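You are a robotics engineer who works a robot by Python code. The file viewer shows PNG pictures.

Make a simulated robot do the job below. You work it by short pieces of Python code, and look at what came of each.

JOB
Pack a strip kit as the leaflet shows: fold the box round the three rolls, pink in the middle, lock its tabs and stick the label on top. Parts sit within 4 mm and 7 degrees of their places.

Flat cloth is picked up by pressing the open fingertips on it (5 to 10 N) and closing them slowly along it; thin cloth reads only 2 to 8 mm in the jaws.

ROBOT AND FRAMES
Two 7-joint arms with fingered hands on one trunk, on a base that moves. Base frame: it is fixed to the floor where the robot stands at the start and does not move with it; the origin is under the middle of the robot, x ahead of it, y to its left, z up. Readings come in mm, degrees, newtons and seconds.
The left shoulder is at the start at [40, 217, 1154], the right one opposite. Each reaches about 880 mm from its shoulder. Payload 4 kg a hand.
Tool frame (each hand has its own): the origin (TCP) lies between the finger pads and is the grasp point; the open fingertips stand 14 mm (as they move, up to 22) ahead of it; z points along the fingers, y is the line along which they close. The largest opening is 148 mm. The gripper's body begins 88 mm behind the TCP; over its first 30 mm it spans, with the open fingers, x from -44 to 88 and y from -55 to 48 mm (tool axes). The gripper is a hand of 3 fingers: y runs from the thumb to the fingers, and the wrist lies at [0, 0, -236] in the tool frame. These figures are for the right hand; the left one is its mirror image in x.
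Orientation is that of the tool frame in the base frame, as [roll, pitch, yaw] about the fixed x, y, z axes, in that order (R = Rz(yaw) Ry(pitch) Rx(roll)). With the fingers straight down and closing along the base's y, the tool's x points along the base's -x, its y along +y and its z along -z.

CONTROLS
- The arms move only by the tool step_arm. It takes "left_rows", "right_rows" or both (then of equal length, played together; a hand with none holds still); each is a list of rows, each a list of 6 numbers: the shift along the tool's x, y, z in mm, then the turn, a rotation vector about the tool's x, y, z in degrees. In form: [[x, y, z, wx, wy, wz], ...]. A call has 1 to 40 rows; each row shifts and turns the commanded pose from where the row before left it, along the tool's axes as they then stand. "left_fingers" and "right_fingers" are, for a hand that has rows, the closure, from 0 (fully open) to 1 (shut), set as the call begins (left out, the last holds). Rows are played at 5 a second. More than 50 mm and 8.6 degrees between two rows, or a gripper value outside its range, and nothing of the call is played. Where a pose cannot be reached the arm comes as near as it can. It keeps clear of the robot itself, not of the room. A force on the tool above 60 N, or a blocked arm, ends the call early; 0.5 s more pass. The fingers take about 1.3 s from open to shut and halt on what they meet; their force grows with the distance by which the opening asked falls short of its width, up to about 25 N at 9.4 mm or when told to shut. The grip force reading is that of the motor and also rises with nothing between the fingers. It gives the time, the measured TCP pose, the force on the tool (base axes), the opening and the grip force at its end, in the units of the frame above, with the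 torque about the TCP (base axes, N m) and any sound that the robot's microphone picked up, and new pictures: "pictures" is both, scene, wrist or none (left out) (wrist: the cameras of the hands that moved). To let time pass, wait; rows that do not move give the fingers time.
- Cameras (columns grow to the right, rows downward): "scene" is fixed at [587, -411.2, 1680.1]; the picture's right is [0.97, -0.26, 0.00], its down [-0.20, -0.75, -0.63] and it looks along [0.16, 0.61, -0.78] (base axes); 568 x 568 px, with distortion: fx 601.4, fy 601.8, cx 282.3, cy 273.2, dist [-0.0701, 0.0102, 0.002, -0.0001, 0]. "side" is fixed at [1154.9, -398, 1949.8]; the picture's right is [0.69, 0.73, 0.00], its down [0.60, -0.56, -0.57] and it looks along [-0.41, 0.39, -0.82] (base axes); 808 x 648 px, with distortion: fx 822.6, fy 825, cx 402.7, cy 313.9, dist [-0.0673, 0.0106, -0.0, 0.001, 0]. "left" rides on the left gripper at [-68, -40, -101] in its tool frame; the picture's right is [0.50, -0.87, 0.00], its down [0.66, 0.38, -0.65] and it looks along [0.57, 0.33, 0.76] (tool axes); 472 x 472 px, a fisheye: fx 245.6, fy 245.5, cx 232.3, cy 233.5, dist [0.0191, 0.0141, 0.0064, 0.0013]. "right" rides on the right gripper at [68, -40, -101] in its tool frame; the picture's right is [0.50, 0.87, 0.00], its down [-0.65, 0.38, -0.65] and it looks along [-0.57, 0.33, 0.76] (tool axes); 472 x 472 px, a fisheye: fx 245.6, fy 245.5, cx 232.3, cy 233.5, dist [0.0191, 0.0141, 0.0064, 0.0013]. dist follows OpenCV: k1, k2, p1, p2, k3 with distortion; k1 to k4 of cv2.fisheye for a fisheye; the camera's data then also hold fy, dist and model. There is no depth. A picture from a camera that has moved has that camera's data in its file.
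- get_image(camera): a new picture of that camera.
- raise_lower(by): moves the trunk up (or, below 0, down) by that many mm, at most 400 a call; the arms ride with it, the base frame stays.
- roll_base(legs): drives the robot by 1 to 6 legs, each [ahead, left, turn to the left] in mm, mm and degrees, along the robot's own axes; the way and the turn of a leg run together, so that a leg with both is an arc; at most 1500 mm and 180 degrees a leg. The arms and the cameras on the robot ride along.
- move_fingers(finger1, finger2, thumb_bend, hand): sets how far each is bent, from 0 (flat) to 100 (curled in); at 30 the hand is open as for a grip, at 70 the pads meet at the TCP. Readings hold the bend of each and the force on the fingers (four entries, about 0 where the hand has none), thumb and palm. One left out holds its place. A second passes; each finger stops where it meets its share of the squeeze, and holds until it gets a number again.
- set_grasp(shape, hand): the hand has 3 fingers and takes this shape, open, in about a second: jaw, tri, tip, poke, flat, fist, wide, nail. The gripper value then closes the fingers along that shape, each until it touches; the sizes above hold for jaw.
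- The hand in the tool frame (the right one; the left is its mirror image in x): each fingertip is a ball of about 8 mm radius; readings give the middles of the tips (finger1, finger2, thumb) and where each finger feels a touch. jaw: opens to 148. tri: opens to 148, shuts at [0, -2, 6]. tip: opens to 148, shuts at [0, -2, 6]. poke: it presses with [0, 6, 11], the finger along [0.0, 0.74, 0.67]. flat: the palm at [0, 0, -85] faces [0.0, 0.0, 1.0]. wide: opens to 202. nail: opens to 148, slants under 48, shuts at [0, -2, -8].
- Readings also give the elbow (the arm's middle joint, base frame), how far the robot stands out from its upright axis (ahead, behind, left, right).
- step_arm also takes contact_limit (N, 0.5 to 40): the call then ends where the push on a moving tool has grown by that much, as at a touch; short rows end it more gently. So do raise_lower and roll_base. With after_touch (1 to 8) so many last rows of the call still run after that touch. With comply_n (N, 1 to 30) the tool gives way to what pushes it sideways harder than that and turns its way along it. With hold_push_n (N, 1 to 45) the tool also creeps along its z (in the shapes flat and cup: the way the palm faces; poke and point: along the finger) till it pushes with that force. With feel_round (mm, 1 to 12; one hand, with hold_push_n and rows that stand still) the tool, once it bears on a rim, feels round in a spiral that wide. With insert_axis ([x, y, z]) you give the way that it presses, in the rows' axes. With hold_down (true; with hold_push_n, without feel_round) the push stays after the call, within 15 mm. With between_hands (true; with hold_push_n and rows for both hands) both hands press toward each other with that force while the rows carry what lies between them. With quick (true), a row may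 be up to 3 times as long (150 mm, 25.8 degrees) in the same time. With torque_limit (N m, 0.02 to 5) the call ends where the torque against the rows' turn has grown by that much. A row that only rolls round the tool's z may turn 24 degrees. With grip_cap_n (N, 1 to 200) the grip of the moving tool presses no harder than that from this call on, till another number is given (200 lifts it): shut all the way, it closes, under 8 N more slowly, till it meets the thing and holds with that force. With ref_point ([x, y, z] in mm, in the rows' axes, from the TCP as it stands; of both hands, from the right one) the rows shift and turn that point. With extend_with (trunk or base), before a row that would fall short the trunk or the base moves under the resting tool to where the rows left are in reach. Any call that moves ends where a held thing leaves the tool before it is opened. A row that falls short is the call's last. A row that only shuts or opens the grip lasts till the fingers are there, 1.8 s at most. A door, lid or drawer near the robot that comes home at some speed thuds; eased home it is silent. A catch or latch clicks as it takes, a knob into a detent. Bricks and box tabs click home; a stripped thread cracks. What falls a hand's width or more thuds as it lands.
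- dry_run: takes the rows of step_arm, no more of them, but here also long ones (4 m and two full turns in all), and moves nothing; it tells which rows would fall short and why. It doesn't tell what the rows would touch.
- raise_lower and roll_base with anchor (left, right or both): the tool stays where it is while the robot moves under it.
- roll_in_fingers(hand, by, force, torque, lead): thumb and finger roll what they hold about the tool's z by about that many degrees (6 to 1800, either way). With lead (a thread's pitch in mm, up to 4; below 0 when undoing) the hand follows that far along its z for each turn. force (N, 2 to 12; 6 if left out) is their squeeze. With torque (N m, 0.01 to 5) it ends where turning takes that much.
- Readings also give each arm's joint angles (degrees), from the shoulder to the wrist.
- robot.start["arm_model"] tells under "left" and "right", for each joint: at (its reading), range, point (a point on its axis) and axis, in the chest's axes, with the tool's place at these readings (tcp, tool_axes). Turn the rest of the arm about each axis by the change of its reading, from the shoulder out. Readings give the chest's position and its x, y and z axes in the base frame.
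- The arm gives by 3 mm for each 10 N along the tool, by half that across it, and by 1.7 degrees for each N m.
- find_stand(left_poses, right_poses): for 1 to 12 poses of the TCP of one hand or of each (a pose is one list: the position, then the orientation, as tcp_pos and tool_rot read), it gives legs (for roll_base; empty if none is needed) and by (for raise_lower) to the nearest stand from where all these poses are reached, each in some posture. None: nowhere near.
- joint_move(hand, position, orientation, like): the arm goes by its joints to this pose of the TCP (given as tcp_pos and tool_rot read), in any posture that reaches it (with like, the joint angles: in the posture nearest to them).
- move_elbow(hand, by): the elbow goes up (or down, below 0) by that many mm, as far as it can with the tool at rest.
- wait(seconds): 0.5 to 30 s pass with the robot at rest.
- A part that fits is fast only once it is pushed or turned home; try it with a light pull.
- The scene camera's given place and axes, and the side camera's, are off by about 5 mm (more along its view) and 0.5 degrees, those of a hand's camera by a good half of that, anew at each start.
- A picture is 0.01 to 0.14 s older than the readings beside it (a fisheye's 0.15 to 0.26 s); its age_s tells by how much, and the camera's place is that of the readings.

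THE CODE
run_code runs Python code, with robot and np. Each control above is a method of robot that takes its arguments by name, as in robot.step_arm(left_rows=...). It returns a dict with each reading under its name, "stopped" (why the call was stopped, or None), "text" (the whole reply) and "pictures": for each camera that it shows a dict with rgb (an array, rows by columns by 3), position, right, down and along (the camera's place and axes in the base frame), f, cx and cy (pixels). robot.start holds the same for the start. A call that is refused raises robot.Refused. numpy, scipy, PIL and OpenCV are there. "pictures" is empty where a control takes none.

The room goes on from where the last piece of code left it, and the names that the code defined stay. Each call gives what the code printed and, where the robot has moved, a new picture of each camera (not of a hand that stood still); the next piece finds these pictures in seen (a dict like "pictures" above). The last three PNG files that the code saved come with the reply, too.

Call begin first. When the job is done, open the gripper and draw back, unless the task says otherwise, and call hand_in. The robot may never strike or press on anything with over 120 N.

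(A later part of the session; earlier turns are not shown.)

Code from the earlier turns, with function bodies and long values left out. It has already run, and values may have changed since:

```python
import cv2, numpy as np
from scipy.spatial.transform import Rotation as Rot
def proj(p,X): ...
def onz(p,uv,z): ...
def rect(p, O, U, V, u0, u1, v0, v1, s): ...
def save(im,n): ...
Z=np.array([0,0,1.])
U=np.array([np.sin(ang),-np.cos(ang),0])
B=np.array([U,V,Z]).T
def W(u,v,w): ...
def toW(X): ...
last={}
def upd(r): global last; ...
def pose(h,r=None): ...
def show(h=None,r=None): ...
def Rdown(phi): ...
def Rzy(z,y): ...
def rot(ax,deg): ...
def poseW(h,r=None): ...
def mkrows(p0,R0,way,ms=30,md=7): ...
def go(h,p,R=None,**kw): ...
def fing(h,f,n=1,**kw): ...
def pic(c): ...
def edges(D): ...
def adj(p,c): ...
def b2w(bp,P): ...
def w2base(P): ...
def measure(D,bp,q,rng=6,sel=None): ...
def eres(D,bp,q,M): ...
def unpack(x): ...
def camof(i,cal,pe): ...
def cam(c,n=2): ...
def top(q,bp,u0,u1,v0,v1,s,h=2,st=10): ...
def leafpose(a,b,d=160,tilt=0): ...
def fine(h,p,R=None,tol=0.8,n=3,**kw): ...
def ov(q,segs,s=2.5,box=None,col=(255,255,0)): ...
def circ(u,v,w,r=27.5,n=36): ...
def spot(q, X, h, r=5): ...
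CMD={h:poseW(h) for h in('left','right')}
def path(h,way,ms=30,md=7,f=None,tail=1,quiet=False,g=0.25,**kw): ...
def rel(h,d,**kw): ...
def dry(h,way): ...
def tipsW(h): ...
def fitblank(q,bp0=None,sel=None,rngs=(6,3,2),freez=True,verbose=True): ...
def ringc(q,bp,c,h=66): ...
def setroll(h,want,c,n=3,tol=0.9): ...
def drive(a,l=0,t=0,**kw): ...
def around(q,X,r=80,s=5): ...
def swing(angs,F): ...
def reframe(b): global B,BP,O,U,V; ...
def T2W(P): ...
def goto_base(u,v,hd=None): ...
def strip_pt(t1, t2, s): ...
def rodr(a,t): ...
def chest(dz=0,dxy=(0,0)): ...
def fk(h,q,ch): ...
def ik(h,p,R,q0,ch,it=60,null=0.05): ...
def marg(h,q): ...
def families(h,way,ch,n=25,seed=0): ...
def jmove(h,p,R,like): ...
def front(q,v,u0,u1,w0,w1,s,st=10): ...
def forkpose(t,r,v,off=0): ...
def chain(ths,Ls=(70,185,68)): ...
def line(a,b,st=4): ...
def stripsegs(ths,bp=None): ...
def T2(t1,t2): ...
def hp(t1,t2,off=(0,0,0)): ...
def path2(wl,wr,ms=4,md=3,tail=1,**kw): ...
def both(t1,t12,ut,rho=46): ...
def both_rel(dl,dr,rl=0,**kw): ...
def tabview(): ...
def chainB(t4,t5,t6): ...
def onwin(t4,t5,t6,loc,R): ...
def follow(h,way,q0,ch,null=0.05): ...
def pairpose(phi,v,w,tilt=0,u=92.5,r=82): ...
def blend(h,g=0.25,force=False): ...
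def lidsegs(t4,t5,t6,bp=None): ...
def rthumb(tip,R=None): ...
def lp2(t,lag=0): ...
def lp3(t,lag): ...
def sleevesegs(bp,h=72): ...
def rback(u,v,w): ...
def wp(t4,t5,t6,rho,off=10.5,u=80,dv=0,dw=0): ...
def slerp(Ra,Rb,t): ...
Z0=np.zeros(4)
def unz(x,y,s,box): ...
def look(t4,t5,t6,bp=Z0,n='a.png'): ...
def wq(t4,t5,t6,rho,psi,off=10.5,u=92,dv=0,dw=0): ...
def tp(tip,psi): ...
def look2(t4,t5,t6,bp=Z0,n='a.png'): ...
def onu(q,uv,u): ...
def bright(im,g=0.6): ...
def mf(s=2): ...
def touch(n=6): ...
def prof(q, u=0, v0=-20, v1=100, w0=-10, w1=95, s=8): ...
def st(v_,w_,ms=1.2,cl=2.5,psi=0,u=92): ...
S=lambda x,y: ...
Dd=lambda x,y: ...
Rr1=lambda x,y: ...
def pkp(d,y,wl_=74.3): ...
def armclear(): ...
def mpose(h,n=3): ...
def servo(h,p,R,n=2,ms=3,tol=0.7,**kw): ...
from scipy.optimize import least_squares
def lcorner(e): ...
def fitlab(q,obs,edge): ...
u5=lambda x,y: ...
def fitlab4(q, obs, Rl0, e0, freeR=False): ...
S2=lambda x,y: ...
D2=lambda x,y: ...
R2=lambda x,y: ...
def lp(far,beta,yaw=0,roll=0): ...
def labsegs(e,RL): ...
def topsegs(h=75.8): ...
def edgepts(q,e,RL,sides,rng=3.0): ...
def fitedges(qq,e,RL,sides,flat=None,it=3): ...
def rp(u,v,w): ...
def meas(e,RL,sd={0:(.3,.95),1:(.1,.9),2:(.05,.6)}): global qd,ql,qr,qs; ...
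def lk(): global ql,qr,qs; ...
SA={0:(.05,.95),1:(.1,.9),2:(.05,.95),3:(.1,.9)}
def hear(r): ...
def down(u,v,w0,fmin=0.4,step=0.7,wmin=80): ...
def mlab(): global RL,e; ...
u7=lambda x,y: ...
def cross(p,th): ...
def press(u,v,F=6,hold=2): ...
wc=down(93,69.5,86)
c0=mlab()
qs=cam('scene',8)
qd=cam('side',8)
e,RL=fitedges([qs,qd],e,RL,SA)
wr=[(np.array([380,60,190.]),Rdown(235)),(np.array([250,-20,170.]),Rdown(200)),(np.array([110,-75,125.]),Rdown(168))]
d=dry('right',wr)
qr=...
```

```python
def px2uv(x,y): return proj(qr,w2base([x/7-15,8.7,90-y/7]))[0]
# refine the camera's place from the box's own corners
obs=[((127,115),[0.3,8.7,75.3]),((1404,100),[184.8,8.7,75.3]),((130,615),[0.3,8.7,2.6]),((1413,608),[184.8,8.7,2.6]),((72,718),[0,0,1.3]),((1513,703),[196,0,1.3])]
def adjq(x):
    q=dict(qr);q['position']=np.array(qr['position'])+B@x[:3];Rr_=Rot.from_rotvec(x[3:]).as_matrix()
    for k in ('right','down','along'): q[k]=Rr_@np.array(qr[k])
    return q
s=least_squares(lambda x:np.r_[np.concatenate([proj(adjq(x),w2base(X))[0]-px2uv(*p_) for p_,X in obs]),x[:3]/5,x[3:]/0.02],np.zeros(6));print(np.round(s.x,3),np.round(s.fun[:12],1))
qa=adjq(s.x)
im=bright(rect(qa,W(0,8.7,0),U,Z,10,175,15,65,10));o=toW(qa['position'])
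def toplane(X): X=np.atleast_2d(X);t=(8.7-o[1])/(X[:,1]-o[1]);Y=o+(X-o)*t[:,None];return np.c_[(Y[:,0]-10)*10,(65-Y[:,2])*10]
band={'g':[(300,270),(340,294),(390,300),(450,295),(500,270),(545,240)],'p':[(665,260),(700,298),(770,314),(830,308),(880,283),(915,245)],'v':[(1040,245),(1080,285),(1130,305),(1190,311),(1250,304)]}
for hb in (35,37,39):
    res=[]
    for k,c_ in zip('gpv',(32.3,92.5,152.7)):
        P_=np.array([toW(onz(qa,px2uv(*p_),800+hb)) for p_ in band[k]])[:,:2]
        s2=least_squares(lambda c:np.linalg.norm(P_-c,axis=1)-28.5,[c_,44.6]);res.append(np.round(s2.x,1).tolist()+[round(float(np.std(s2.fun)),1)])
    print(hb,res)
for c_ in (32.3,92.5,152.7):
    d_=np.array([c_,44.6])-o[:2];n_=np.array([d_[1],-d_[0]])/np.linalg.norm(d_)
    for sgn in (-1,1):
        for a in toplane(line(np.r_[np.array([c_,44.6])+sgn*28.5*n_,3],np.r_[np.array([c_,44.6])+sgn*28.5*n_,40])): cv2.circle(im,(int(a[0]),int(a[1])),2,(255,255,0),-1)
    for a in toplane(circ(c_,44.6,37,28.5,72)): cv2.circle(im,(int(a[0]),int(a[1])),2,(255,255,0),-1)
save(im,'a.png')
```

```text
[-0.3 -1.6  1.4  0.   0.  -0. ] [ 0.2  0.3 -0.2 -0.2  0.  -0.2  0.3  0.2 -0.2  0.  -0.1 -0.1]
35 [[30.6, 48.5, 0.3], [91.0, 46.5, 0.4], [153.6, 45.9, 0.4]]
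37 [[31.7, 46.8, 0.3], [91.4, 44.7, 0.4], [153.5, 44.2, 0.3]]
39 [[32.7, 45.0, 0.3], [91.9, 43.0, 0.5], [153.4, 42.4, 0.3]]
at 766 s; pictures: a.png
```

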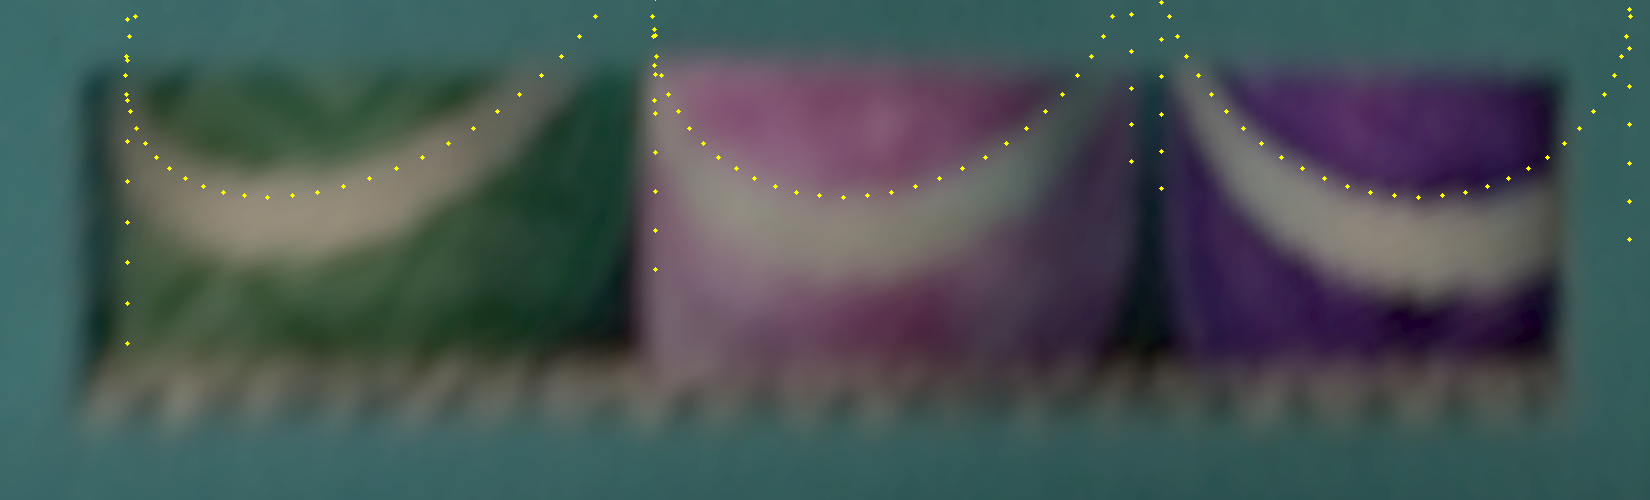

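```python
wr=[(np.array([200,-50,200.]),Rdown(190)),(np.array([480,-10,270.]),Rdown(230))]
d=dry('right',wr);print(d)
if d.startswith('every'): path('right',wr,ms=25,md=5)
p,R=CMD['left'];wl=[(p+[-70,-10,70],R)]
d=dry('left',wl);print(d)
if d.startswith('every'): path('left',wl,ms=15)
fing('left',0,6,grip_cap_n=200)
r=upd(robot.wait(seconds=15));show();print(hear(r))
qs=cam('scene',6);qd=cam('side',6)
e,RL=fitedges([qs,qd],e,RL,SA)
s0=robot.start['pictures']
save(np.vstack([np.hstack([s0['scene']['rgb'],qs['rgb'],np.zeros((568,480,3),np.uint8)]),np.hstack([s0['side']['rgb'],qd['rgb']])]),'a.png')
save(np.hstack([bright(ov(qs,[],6,(125,320,270,470))),bright(ov(qd,[],6,(290,255,435,405)))]),'b.png')
```

```text
every row is in reach
t 769.7 stopped None
right W [479.6 -10.  268.6] z [0.001, 0.001, -1.0] y [-0.641, -0.767, -0.002] F [0.3 0.3 0.4] w 146.6 gf 0.1 ff [0.1, 0.0, 0.0, 0.1, 0.0, 0.0]
every row is in reach
t 771.6 stopped None
left W [-154.2   31.2  235.9] z [0.945, 0.015, -0.326] y [-0.326, -0.001, -0.946] F [-1.1 -0.3  0.9] w 9.9 gf 0.1 ff [0.1, 0.0, 0.0, 0.0, 0.0, 0.0]
t 789.1 stopped None
left W [-154.3   31.7  235.6] z [0.945, 0.012, -0.326] y [-0.326, -0.004, -0.946] F [-0.9 -0.4  0.3] w 147.2 gf 0.1 ff [0.0, 0.0, 0.0, 0.1, 0.0, 0.0]
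right W [479.4 -10.1 268.7] z [-0.001, 0.001, -1.0] y [-0.641, -0.767, -0.0] F [-0.4  0.5  1.1] w 146.6 gf 0.1 ff [0.0, 0.1, 0.1, 0.0, 0.1, 0.0]
[]
near [42.8 43.9 76.5] far [142.8  44.8  76.7] centre [92.8 44.4 76.6] roll,pitch,yaw [ 0.4 -0.1  0.5] n [74, 74] rms 0.11 [0.4 0.2]
at 789 s; pictures: scene, right, left, side, a.png, b.png
```

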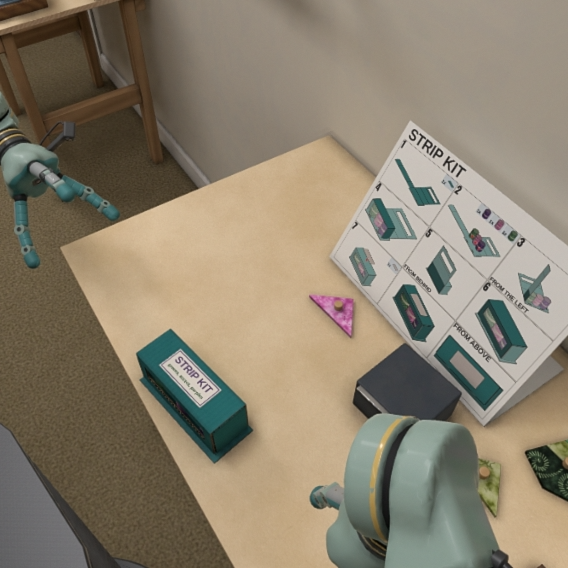

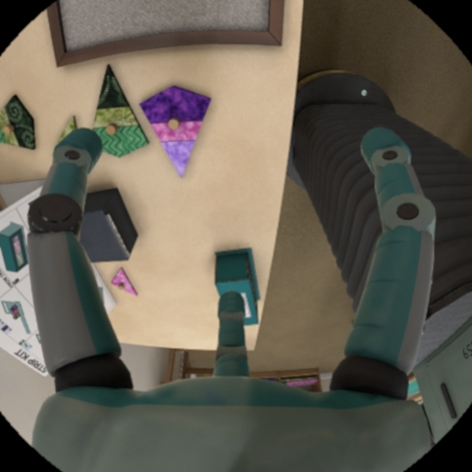

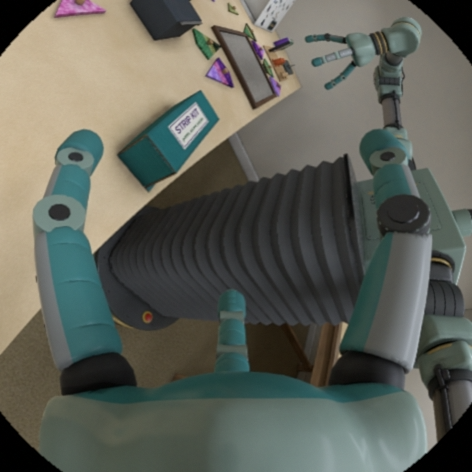

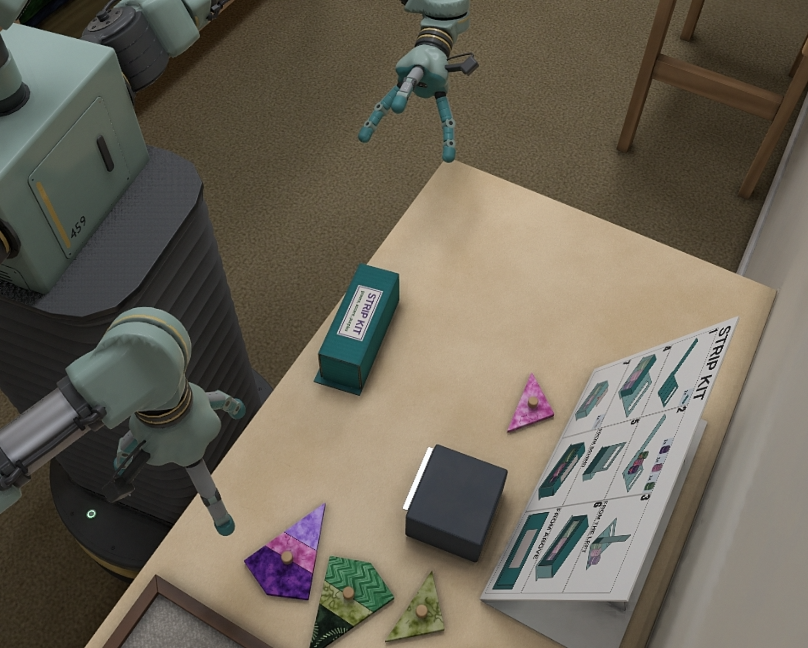

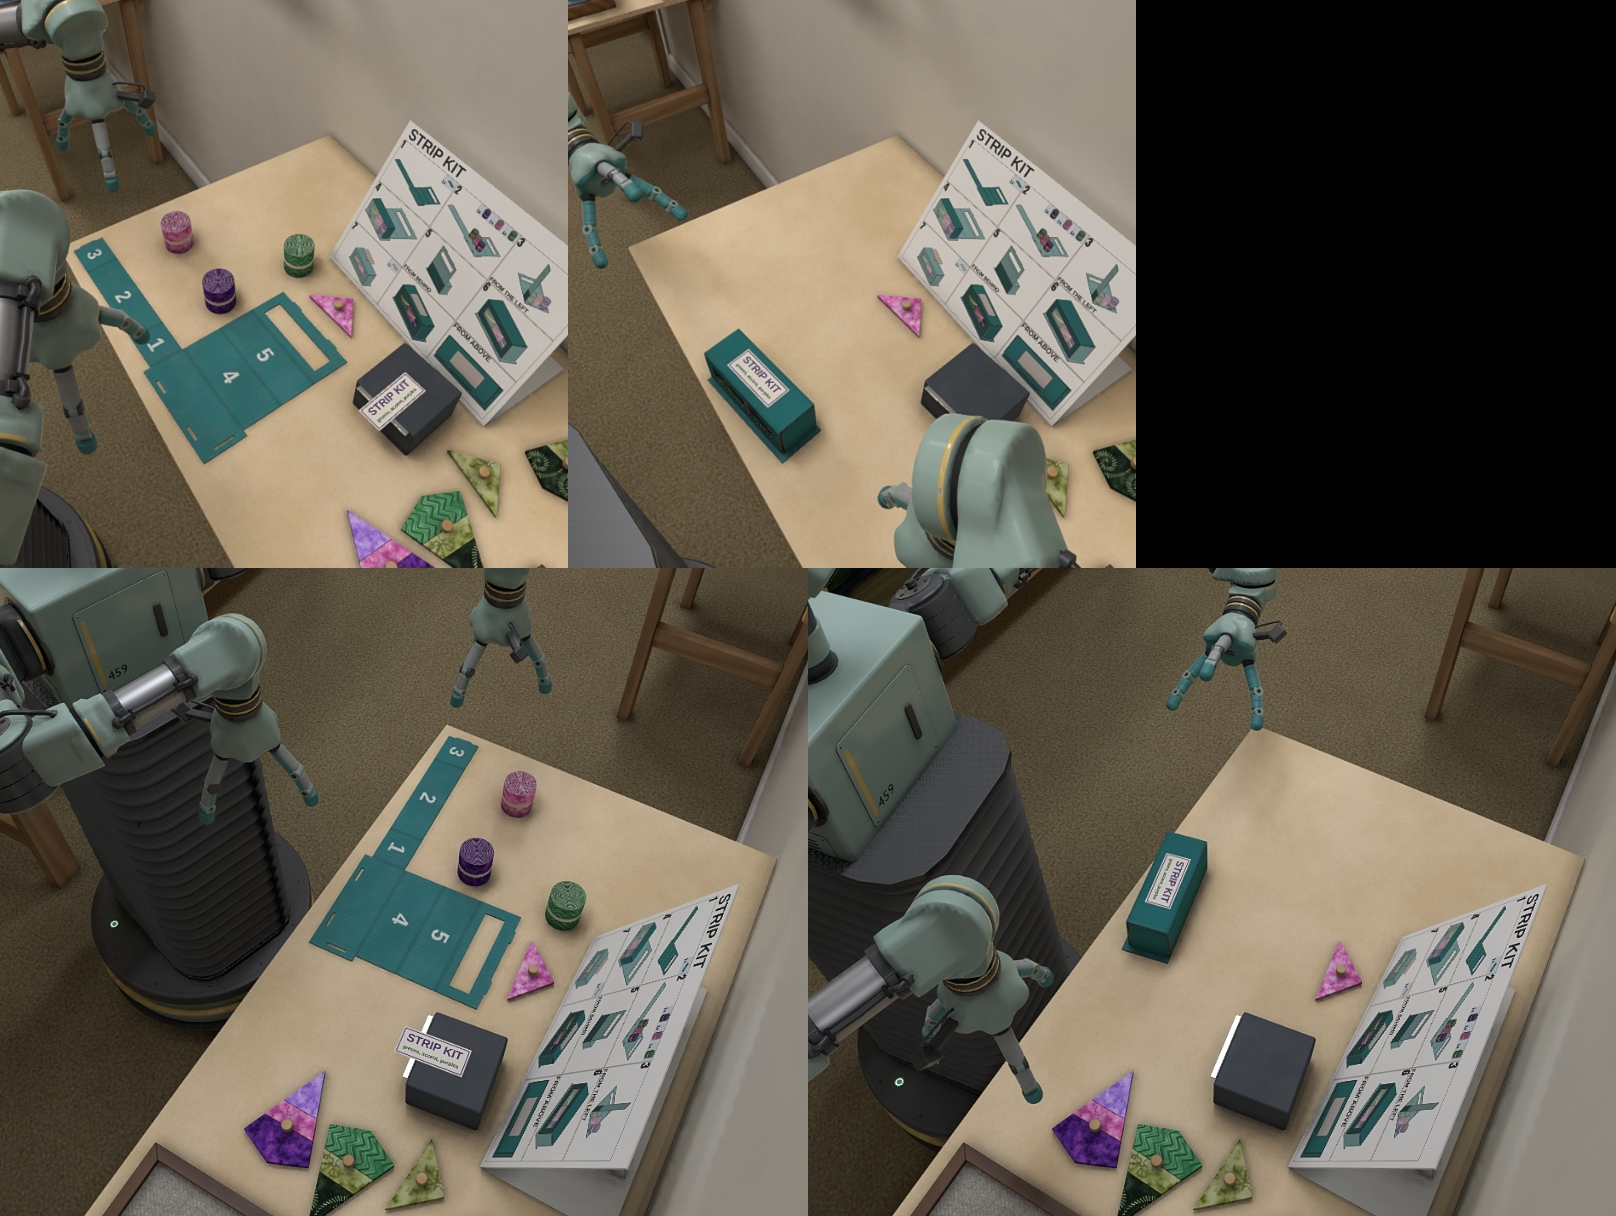

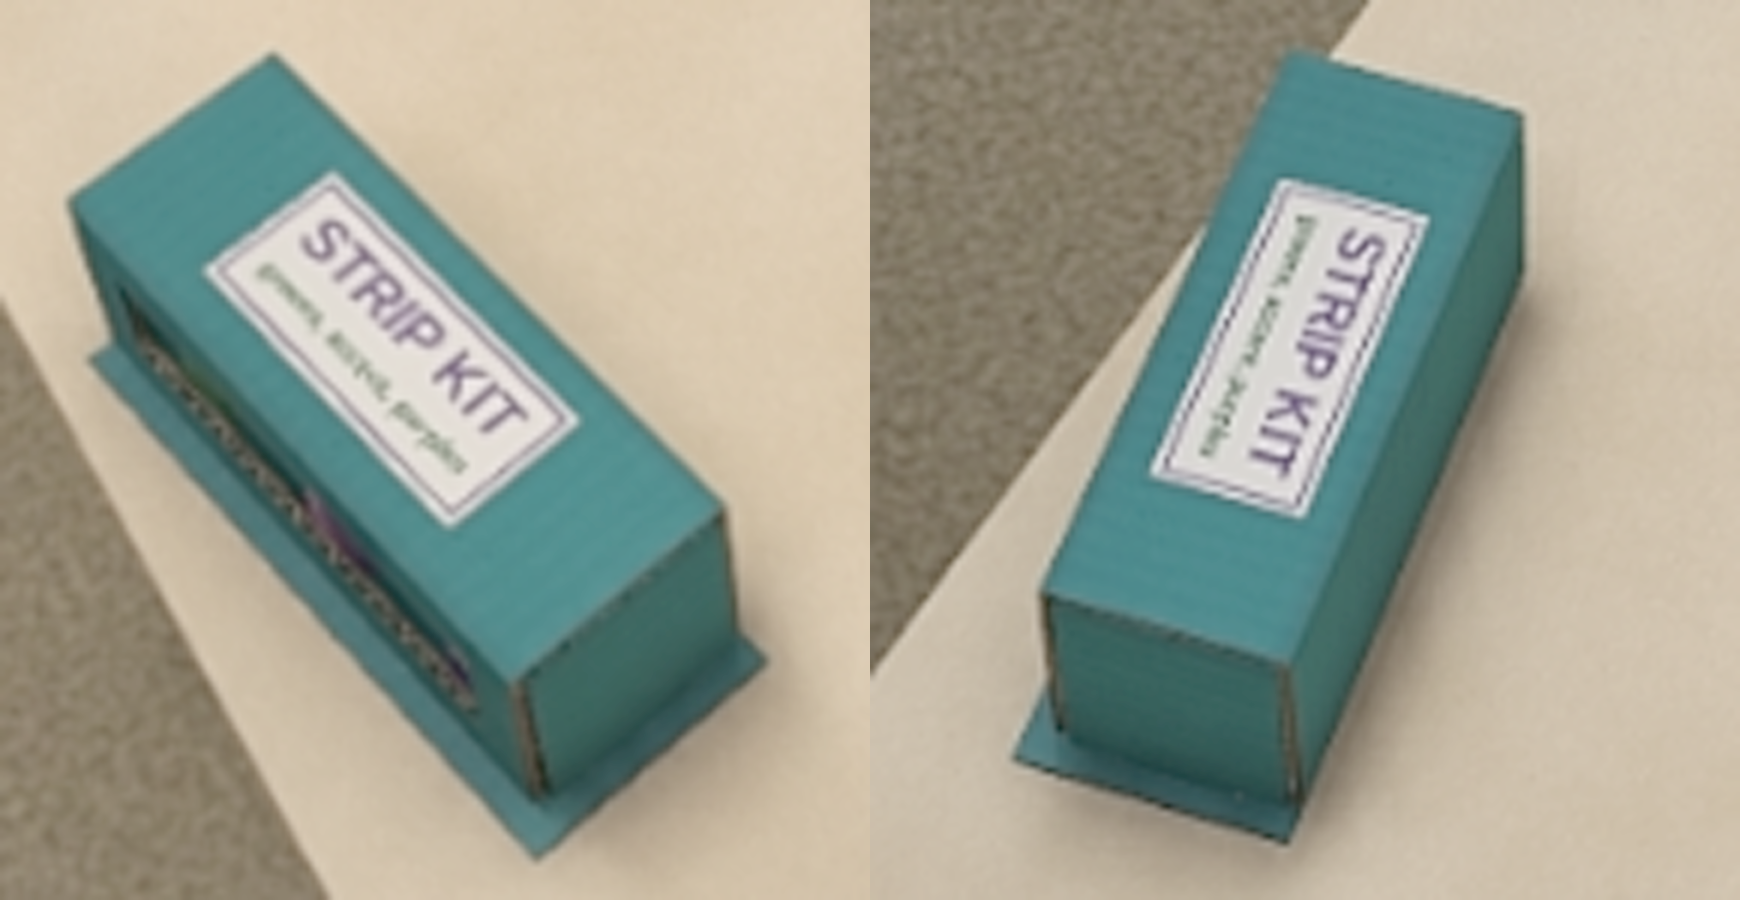

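Request:
hand_in()

```text
Handed in.
```

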